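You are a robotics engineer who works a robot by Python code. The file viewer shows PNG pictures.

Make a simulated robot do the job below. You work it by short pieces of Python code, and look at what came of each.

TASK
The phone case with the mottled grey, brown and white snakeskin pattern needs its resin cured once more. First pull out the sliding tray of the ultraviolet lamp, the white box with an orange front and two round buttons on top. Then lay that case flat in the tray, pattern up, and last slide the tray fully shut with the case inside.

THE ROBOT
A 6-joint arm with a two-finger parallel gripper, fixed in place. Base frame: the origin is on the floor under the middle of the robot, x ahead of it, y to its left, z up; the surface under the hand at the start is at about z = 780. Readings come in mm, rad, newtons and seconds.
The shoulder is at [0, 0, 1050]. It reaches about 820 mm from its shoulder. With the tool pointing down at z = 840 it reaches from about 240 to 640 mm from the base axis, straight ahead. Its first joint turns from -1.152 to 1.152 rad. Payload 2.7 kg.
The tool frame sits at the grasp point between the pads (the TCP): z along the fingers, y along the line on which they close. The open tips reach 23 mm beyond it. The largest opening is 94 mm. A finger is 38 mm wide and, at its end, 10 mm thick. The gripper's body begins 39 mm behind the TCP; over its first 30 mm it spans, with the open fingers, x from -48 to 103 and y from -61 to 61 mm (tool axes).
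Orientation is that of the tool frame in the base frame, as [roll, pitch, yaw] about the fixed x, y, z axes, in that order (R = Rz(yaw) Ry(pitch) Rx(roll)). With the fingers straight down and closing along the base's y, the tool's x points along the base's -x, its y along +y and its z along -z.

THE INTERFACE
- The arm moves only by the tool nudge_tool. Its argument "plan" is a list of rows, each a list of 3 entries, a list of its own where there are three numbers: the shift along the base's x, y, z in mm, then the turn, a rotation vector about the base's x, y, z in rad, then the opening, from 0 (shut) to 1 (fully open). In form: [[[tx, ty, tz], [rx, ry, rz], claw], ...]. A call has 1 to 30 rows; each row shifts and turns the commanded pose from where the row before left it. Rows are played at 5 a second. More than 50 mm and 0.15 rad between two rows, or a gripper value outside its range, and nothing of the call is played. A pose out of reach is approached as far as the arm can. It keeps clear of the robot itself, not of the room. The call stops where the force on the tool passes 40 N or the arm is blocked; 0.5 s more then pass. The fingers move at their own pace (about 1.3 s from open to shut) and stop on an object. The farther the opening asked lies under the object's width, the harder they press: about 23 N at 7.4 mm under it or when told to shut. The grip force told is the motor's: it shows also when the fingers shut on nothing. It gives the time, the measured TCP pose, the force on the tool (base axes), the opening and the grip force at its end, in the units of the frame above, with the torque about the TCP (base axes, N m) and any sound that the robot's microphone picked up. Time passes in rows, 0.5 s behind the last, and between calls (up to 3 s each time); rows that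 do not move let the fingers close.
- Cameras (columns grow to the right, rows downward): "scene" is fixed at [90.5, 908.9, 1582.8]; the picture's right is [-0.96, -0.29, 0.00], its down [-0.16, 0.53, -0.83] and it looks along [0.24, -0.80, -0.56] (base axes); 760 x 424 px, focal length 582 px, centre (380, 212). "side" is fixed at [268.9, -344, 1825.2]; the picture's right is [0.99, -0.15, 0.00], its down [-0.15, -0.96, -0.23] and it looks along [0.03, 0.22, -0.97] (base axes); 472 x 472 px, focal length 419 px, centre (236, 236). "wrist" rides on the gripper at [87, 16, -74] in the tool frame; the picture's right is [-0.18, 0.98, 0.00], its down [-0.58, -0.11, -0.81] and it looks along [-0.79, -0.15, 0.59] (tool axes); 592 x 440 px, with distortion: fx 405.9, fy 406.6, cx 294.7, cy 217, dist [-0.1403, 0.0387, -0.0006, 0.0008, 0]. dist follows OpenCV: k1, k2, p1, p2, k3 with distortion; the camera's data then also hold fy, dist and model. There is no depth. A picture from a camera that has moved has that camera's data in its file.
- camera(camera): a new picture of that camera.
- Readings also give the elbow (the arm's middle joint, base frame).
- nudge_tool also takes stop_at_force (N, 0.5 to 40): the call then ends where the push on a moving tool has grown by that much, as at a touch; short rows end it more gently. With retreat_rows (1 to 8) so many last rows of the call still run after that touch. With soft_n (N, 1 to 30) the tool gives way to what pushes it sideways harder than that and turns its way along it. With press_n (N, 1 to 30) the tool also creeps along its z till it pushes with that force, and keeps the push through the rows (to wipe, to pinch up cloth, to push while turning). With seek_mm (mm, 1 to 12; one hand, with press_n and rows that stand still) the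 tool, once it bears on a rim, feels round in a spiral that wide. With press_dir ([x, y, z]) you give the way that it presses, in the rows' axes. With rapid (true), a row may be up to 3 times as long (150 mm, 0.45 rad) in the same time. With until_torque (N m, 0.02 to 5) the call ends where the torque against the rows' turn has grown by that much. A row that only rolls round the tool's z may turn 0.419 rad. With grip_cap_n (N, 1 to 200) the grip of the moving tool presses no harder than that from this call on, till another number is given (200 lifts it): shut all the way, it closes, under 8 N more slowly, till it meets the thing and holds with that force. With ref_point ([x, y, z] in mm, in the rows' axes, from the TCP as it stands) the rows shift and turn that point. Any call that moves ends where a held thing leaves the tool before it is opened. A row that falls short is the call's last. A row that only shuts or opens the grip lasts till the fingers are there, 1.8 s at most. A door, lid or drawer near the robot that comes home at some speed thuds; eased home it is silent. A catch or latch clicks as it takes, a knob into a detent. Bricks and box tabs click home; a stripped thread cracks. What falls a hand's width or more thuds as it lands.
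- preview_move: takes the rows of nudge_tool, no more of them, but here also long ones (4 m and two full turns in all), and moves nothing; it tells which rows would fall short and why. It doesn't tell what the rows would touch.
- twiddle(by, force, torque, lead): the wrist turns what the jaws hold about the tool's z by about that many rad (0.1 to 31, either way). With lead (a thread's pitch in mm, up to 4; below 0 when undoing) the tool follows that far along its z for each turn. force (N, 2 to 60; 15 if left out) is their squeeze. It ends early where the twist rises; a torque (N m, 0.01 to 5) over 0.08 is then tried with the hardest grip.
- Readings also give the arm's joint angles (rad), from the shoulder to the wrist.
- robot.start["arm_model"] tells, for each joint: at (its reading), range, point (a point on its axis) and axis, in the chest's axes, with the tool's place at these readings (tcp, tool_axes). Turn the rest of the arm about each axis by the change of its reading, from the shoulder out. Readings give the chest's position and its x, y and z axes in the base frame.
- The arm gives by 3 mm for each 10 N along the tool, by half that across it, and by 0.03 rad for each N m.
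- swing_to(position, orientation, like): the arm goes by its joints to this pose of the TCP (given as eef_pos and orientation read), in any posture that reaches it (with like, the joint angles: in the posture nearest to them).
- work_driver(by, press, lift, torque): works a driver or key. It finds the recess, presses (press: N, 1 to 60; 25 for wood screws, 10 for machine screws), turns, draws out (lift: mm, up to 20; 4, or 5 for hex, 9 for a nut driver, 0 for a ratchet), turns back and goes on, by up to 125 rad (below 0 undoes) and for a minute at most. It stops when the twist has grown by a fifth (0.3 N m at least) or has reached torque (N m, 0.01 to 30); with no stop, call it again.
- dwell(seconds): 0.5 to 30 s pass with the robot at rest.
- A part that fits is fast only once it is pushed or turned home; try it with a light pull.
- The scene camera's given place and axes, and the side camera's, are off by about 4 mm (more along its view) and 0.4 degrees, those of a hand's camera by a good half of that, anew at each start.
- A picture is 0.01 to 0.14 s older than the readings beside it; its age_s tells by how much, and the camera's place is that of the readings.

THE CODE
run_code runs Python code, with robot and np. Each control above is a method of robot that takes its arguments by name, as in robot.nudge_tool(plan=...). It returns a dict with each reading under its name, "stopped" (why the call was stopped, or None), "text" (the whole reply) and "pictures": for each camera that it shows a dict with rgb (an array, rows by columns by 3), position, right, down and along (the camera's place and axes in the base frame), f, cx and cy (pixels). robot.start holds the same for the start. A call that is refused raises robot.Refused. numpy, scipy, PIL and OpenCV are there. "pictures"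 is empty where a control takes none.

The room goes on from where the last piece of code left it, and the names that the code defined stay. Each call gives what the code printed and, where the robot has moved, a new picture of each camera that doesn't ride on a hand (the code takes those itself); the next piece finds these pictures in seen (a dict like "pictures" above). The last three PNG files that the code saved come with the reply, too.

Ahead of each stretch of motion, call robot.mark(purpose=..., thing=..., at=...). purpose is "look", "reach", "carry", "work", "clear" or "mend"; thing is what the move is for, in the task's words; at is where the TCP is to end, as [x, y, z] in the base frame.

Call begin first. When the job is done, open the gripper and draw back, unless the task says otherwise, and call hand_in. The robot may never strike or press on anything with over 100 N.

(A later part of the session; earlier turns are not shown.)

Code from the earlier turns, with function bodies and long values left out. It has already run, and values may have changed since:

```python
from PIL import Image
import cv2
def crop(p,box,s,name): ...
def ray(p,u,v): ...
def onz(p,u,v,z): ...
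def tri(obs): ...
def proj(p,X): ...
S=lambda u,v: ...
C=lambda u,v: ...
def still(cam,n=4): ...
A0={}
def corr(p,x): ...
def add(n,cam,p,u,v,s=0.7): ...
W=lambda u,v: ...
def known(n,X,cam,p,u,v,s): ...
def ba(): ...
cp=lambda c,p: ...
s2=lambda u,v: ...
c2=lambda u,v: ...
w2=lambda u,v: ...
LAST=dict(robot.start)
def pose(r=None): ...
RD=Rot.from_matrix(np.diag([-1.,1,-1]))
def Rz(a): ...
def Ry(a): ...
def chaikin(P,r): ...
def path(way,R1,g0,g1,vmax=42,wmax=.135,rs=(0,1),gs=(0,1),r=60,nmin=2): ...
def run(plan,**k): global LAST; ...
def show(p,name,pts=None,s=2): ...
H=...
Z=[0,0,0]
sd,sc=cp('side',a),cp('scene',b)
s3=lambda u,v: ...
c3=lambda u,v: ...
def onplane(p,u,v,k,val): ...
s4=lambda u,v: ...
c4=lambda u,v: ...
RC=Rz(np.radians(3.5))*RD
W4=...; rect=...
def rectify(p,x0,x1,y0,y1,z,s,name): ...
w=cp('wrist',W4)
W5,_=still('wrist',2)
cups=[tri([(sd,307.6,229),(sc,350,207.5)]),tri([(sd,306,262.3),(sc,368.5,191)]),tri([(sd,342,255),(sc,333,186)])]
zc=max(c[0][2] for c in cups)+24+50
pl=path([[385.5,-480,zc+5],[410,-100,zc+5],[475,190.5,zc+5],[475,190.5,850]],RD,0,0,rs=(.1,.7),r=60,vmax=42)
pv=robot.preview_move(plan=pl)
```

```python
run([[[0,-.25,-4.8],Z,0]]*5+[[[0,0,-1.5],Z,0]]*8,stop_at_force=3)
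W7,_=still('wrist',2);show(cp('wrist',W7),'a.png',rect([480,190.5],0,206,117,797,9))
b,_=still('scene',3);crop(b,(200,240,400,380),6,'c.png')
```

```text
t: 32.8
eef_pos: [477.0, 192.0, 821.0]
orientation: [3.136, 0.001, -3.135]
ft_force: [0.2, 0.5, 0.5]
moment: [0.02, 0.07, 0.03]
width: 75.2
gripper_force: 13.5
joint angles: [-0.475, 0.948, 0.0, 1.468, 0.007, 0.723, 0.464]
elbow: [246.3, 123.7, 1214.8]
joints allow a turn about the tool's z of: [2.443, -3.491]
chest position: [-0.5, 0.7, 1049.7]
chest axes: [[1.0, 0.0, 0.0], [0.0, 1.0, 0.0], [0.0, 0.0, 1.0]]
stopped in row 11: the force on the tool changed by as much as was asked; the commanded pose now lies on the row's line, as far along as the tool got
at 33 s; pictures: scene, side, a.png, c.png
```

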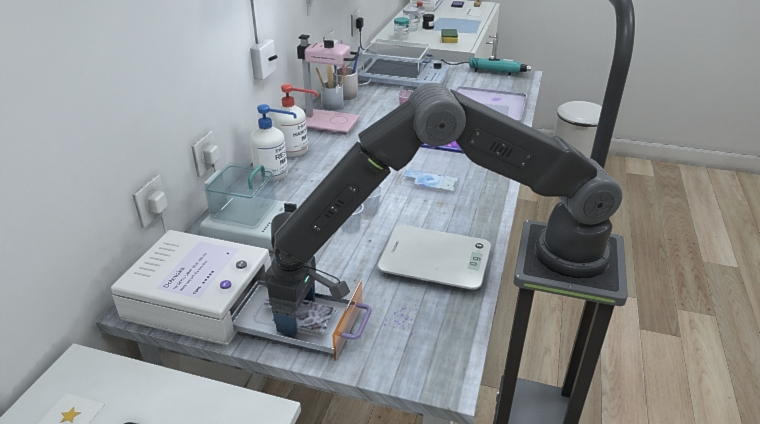

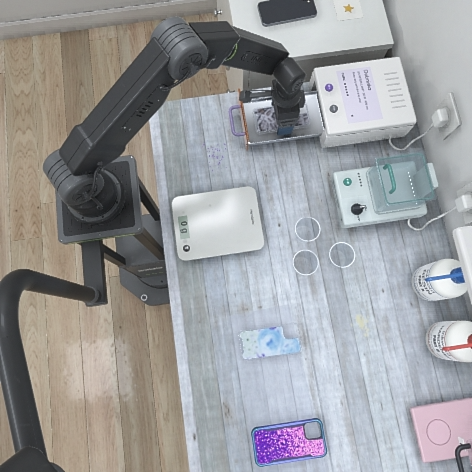

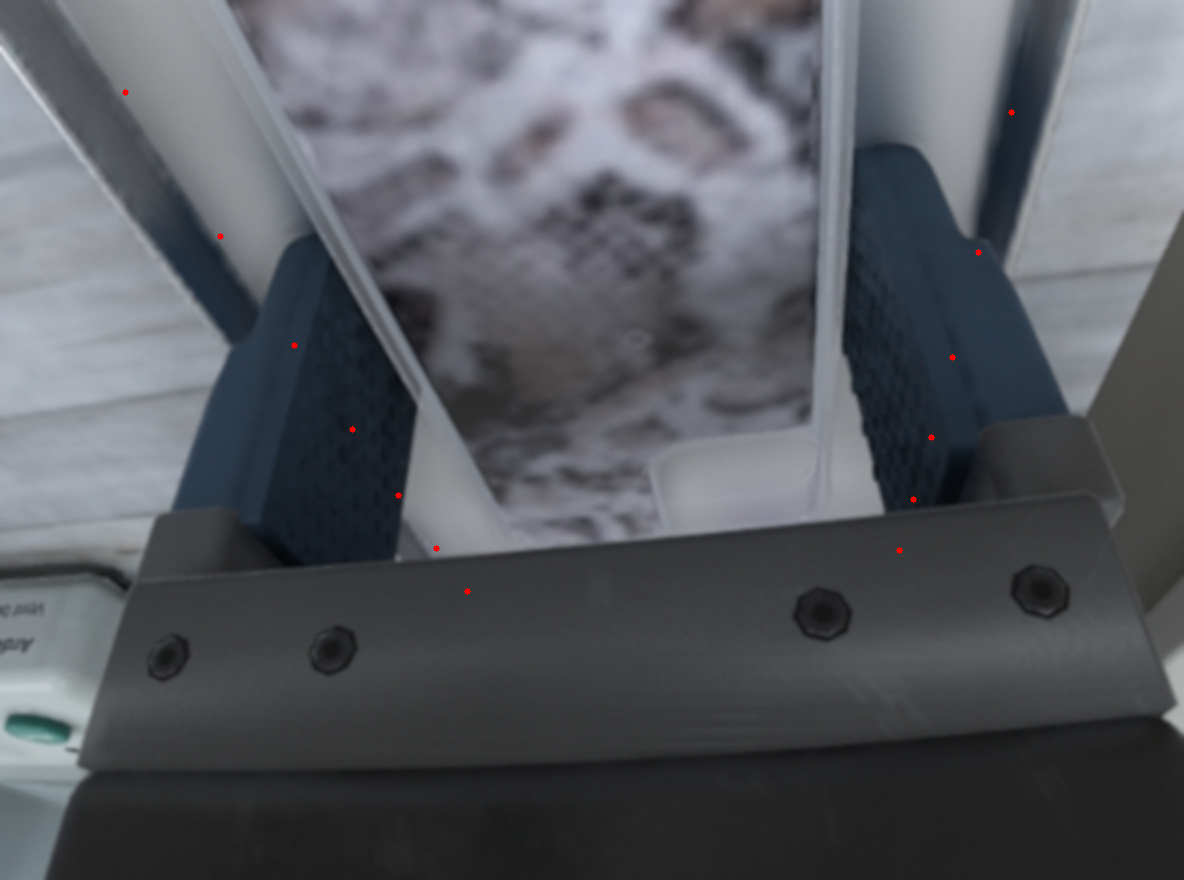

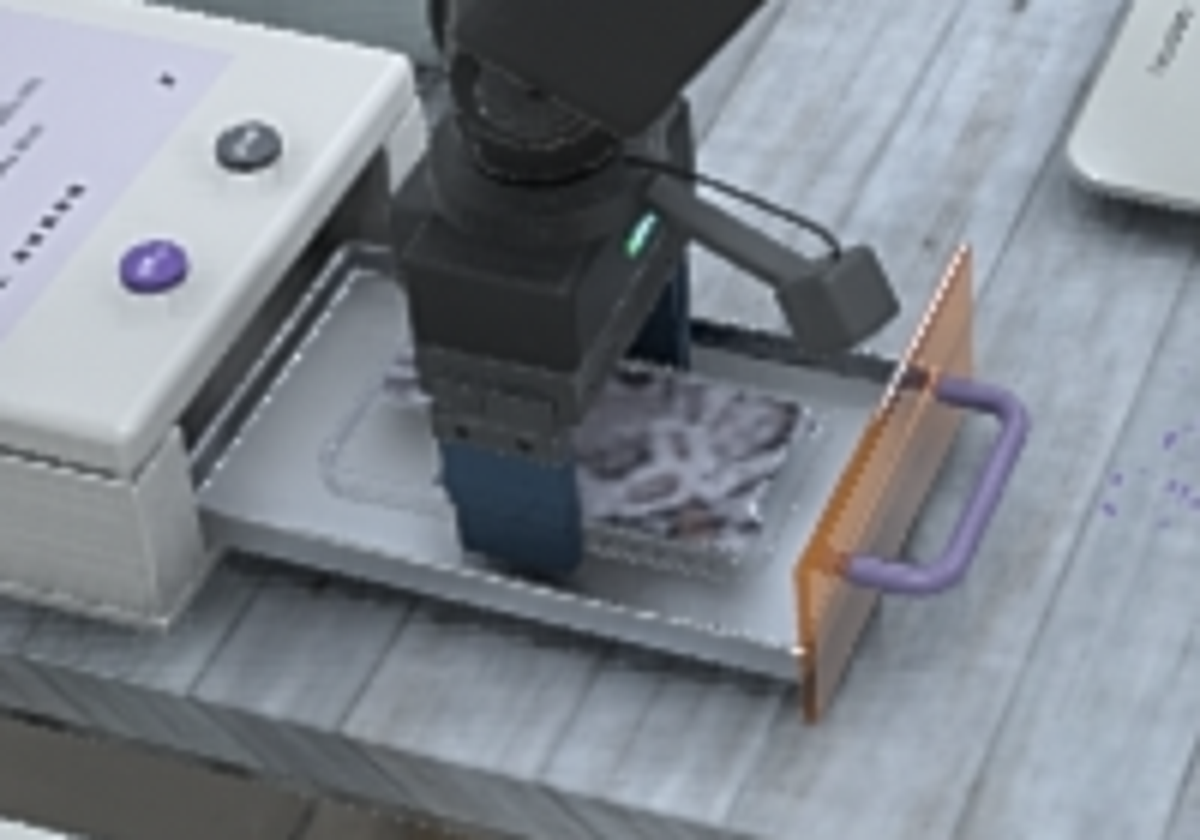

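```python
p0,_=pose()
mk=lambda:path([[p0[0],p0[1],912],[304,190,912],[304,190,828]],RD,.89,.2,gs=(.2,.75),r=42,vmax=34)
pv=robot.preview_move(plan=mk()+[[[212,0,0],Z,.2]]);print(pv['text'])
if 'every row is in reach' in pv['text']:
    robot.mark(purpose='clear',thing='phone case with the snakeskin pattern',at=p0.tolist())
    run([[Z,Z,.89]])
    if LAST['width']>81:
        robot.mark(purpose='reach',thing='handle of the sliding tray',at=[304,190,828])
        run(mk())
W8,_=still('wrist',2);show(cp('wrist',W8),'a.png',np.array(H)-[194,0,0])
a,_=still('side',3);b,_=still('scene',3)
crop(a,(220,50,360,160),8,'b.png');crop(b,(200,240,400,380),6,'c.png')
```

```text
every row is in reach
t: 33.3
eef_pos: [474.6, 191.1, 821.2]
orientation: [-3.14, 0.002, -3.136]
ft_force: [-1.2, 0.4, -0.6]
mean force: [-0.16, -0.11, 0.43]
moment: [0.0, -0.01, 0.02]
width: 84.3
gripper_force: 0.0
joint angles: [-0.478, 0.946, 0.0, 1.475, -0.005, 0.719, 0.478]
elbow: [246.6, 127.2, 1216.1]
joints allow a turn about the tool's z of: [2.443, -3.491]
chest position: [-0.5, 0.7, 1049.7]
chest axes: [[1.0, 0.0, 0.0], [0.0, 1.0, 0.0], [0.0, 0.0, 1.0]]
t: 36.4
eef_pos: [304.7, 188.5, 826.3]
orientation: [-3.14, 0.001, 3.138]
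ft_force: [0.1, -0.4, -0.2]
moment: [0.01, -0.01, 0.02]
width: 18.8
gripper_force: 0.2
joint angles: [-0.691, 0.648, 0.0, 2.131, -0.005, 0.363, 0.7]
elbow: [168.0, 138.4, 1288.2]
joints allow a turn about the tool's z of: [2.269, -3.665]
chest position: [-0.5, 0.7, 1049.7]
chest axes: [[1.0, 0.0, 0.0], [0.0, 1.0, 0.0], [0.0, 0.0, 1.0]]
at 36 s; pictures: scene, side, a.png, b.png, c.png
```

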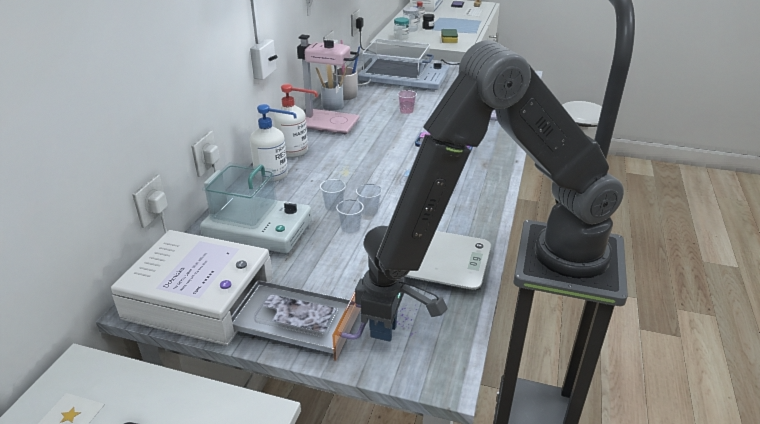

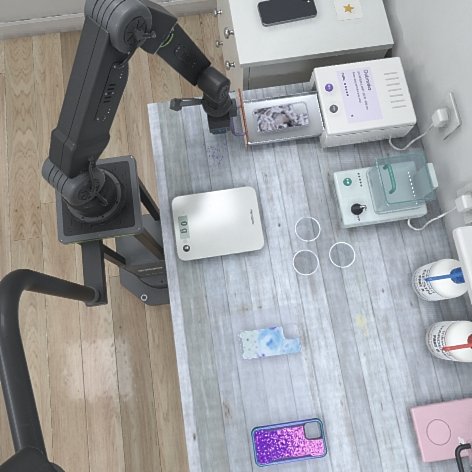

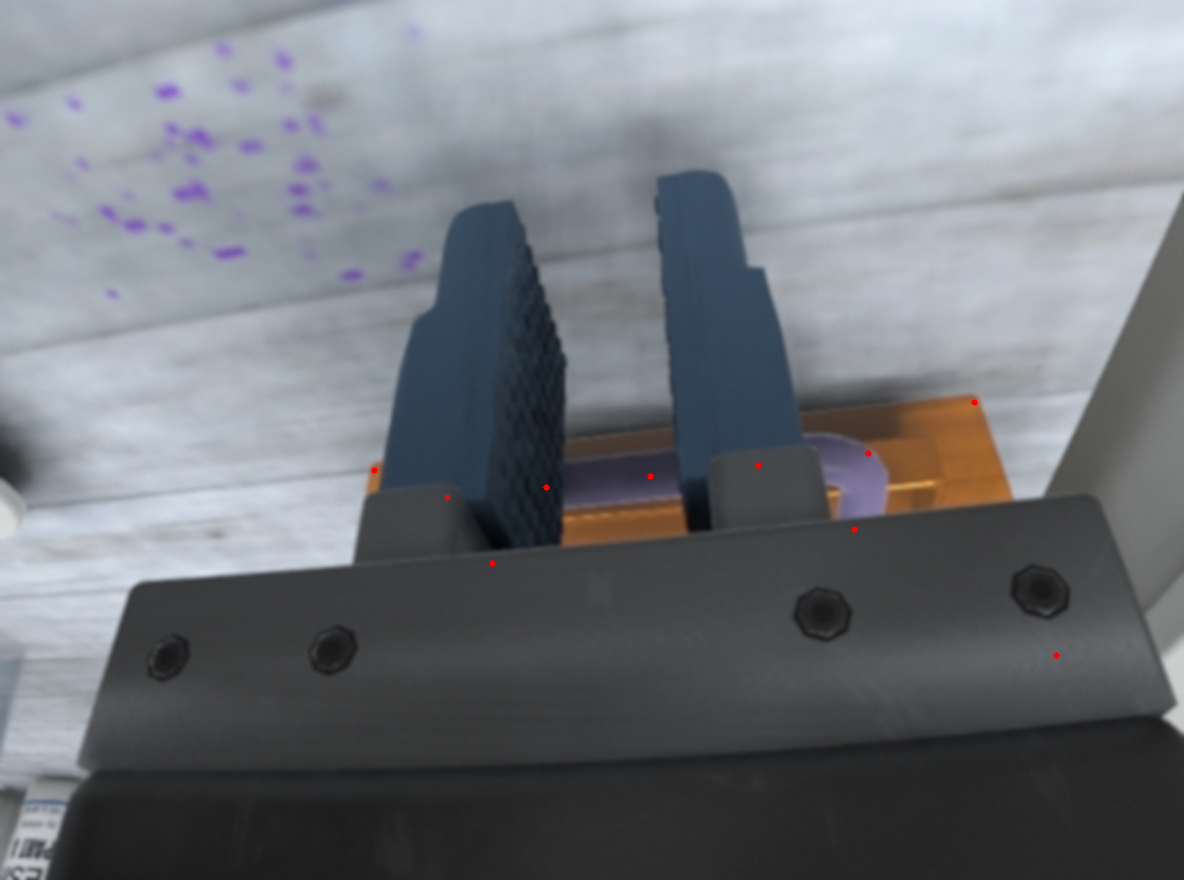

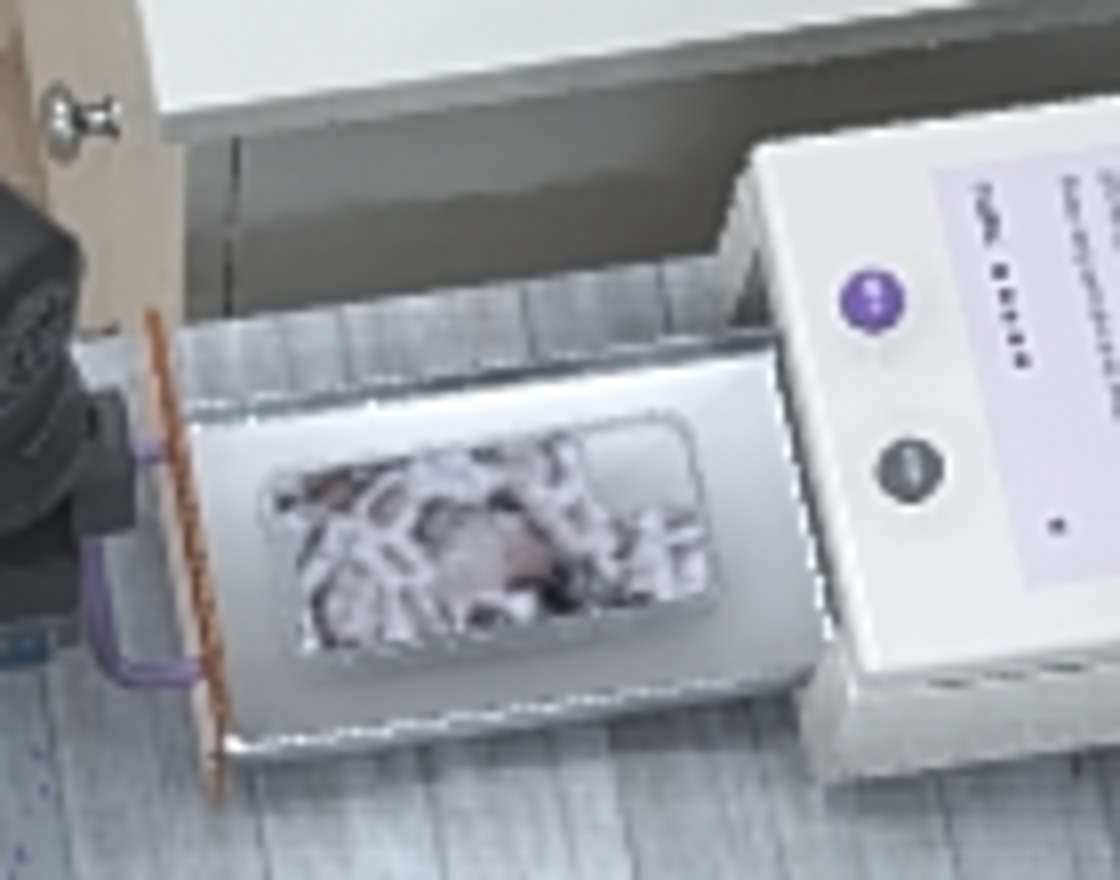

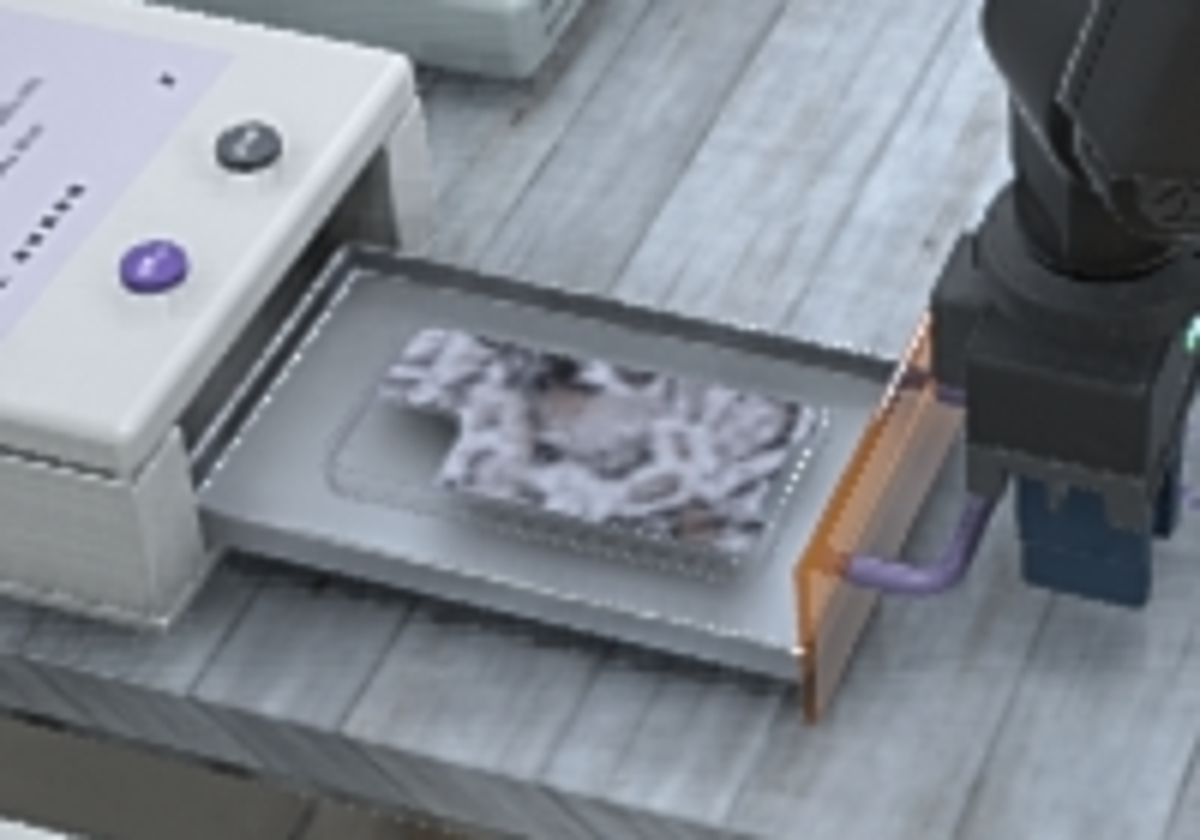

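```python
robot.mark(purpose='work',thing='sliding tray of the ultraviolet lamp (slide shut)',at=[514,190,828])
run([[[9.5,0.05,0.08],Z,.2]]*21+[[[2,0,0],Z,.2]]*9,stop_at_force=7)
W9,_=still('wrist',2);show(cp('wrist',W9),'a.png',np.array(H))
a,_=still('side',3);b,_=still('scene',3)
crop(a,(280,40,440,170),7,'b.png');crop(b,(100,210,300,360),6,'c.png')
```

```text
t: 46.3
eef_pos: [511.7, 191.2, 828.5]
orientation: [-3.14, 0.001, 3.138]
ft_force: [-1.6, 0.5, 0.7]
moment: [0.04, 0.03, 0.04]
width: 18.8
gripper_force: 0.0
joint angles: [-0.447, 1.019, 0.0, 1.283, -0.002, 0.84, 0.452]
elbow: [259.2, 123.5, 1192.2]
joints allow a turn about the tool's z of: [2.443, -3.316]
chest position: [-0.5, 0.7, 1049.7]
chest axes: [[1.0, 0.0, 0.0], [0.0, 1.0, 0.0], [0.0, 0.0, 1.0]]
stopped in row 28: the force on the tool changed by as much as was asked; the commanded pose now lies on the row's line, as far along as the tool got
at 46 s; pictures: scene, side, a.png, b.png, c.png
```

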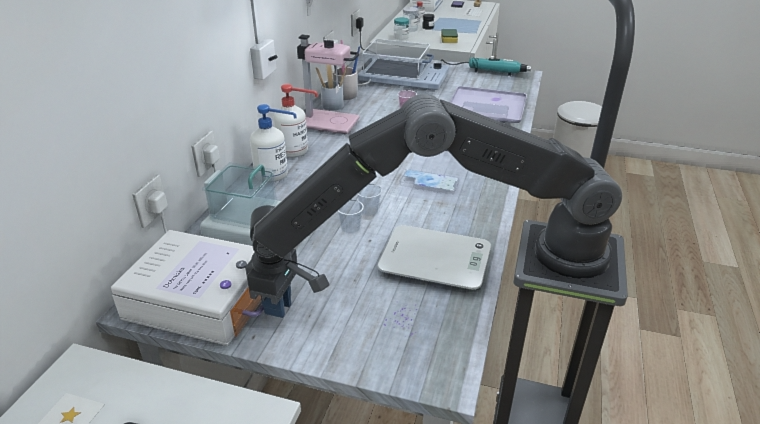

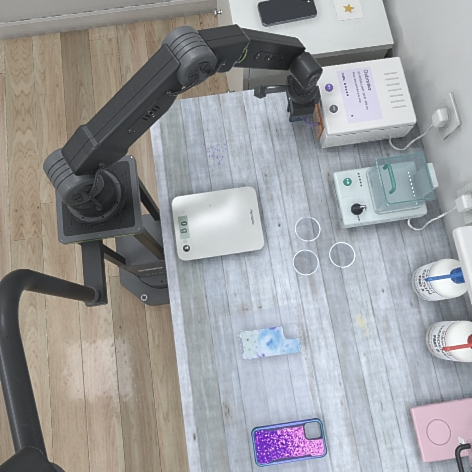

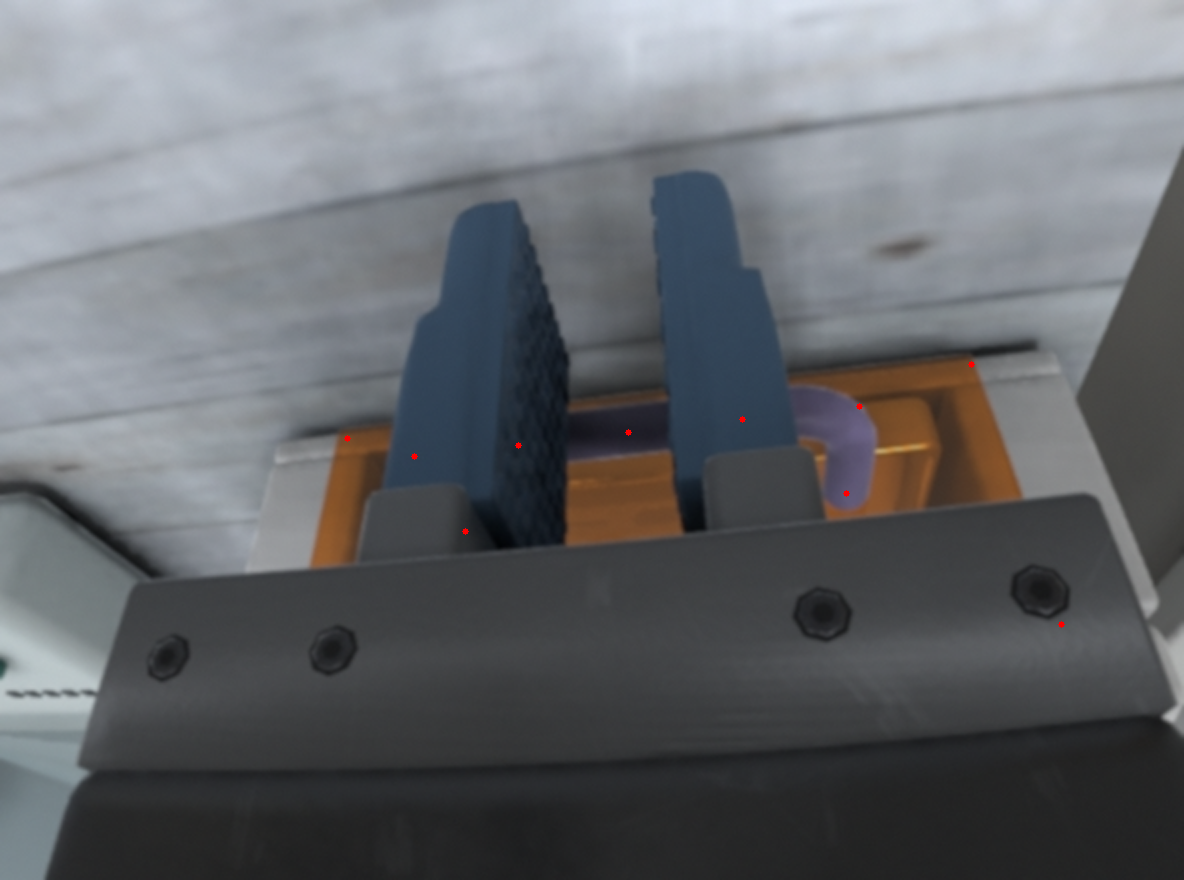

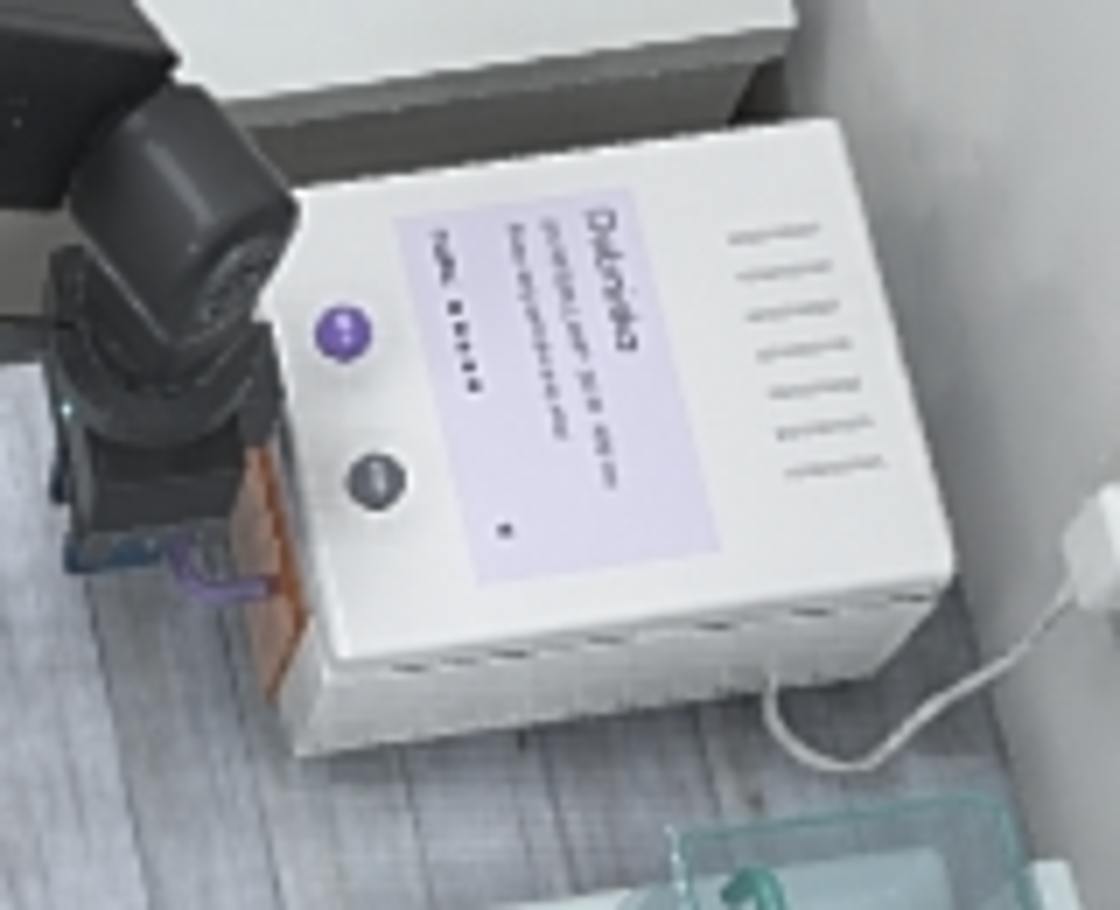

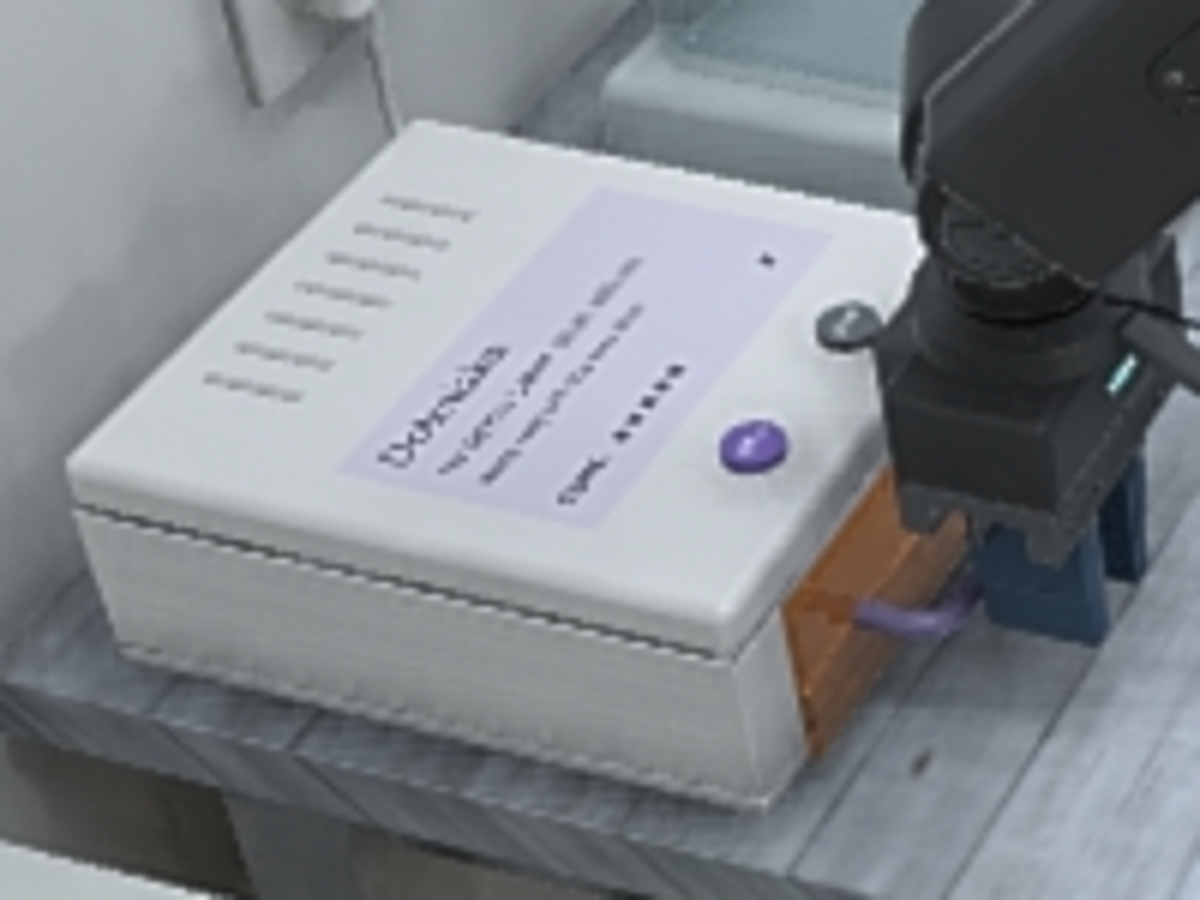

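```python
robot.mark(purpose='clear',thing='sliding tray of the ultraviolet lamp',at=[420,190,940])
run(path([[475,191,834],[420,190,940]],None,.2,1,gs=(.1,.9),r=30,vmax=30),grip_cap_n=200)
a,_=still('side',3);b,_=still('scene',3);W10,_=still('wrist',3)
def pair(p,q,box,s,name):
    ims=[np.array(Image.fromarray(x['rgb']).crop(box).resize(((box[2]-box[0])*s,(box[3]-box[1])*s),Image.BICUBIC)) for x in (p,q)]
    Image.fromarray(np.hstack(ims)).save(name)
pair(A0['scene'],b,(215,250,295,350),8,'a.png');show(W10,'b.png')
def cen(p,box):
    im=p['rgb'][box[1]:box[3],box[0]:box[2]].astype(float)
    m=(im[...,0]+im[...,2])/2-im[...,1];m=np.clip(m-np.median(m)-6,0,None)*(im[...,2]>im[...,0]+8)
    Y,X=np.mgrid[:m.shape[0],:m.shape[1]];return (X*m).sum()/m.sum(),(Y*m).sum()/m.sum()
print(cen(A0['side'],(296,102,311,120)),cen(a,(296,102,311,120)))
print(cen(A0['scene'],(258,292,280,312)),cen(b,(258,292,280,312)))
```

```text
t: 48.6
eef_pos: [420.4, 189.9, 941.7]
orientation: [-3.138, -0.003, 3.139]
ft_force: [0.5, -1.1, 0.5]
moment: [0.01, -0.02, -0.01]
width: 93.5
gripper_force: 0.1
joint angles: [-0.531, 0.583, 0.0, 1.703, -0.002, 0.86, 0.536]
elbow: [170.9, 102.1, 1301.9]
joints allow a turn about the tool's z of: [2.443, -3.491]
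chest position: [-0.5, 0.7, 1049.7]
chest axes: [[1.0, 0.0, 0.0], [0.0, 1.0, 0.0], [0.0, 0.0, 1.0]]
(np.float64(7.6561014263074485), np.float64(8.44770206022187)) (np.float64(7.567116759332804), np.float64(8.308975377283558))
(np.float64(7.491448692152917), np.float64(9.558853118712273)) (np.float64(7.549638055842813), np.float64(9.55377456049638))
at 49 s; pictures: scene, side, a.png, b.png
```

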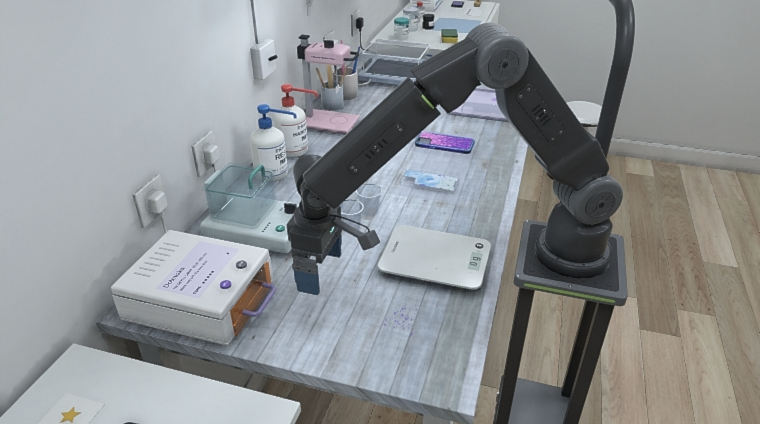

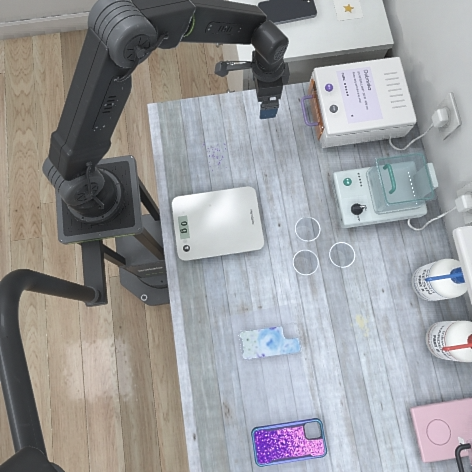

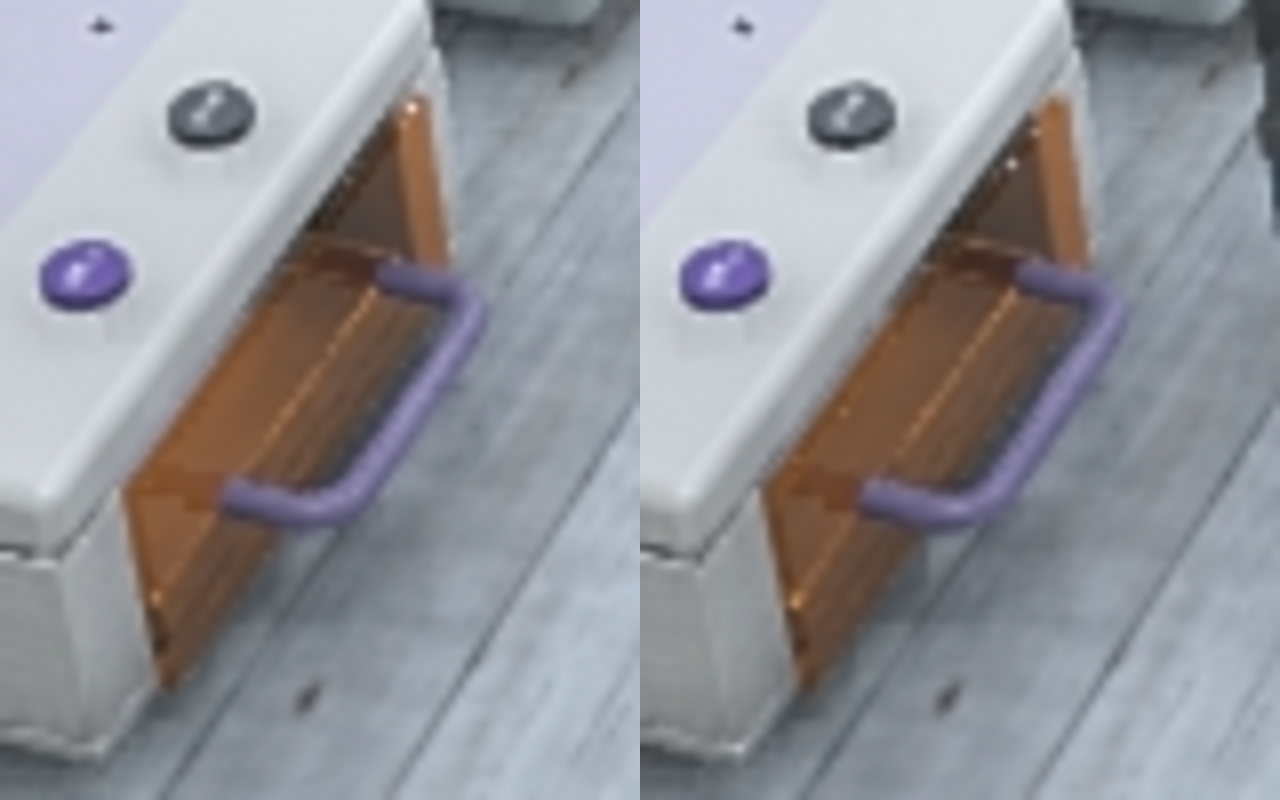

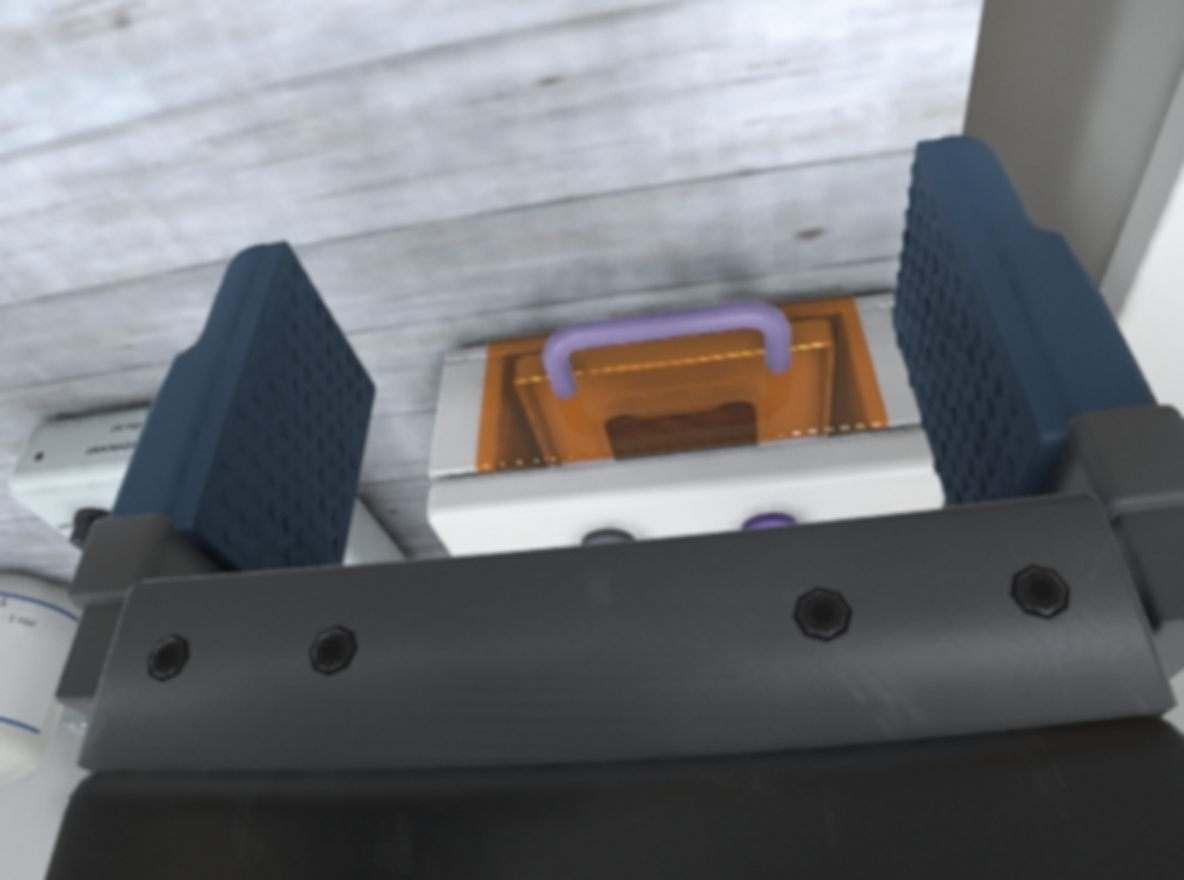

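Request:
hand_in()

```text
Handed in.
```

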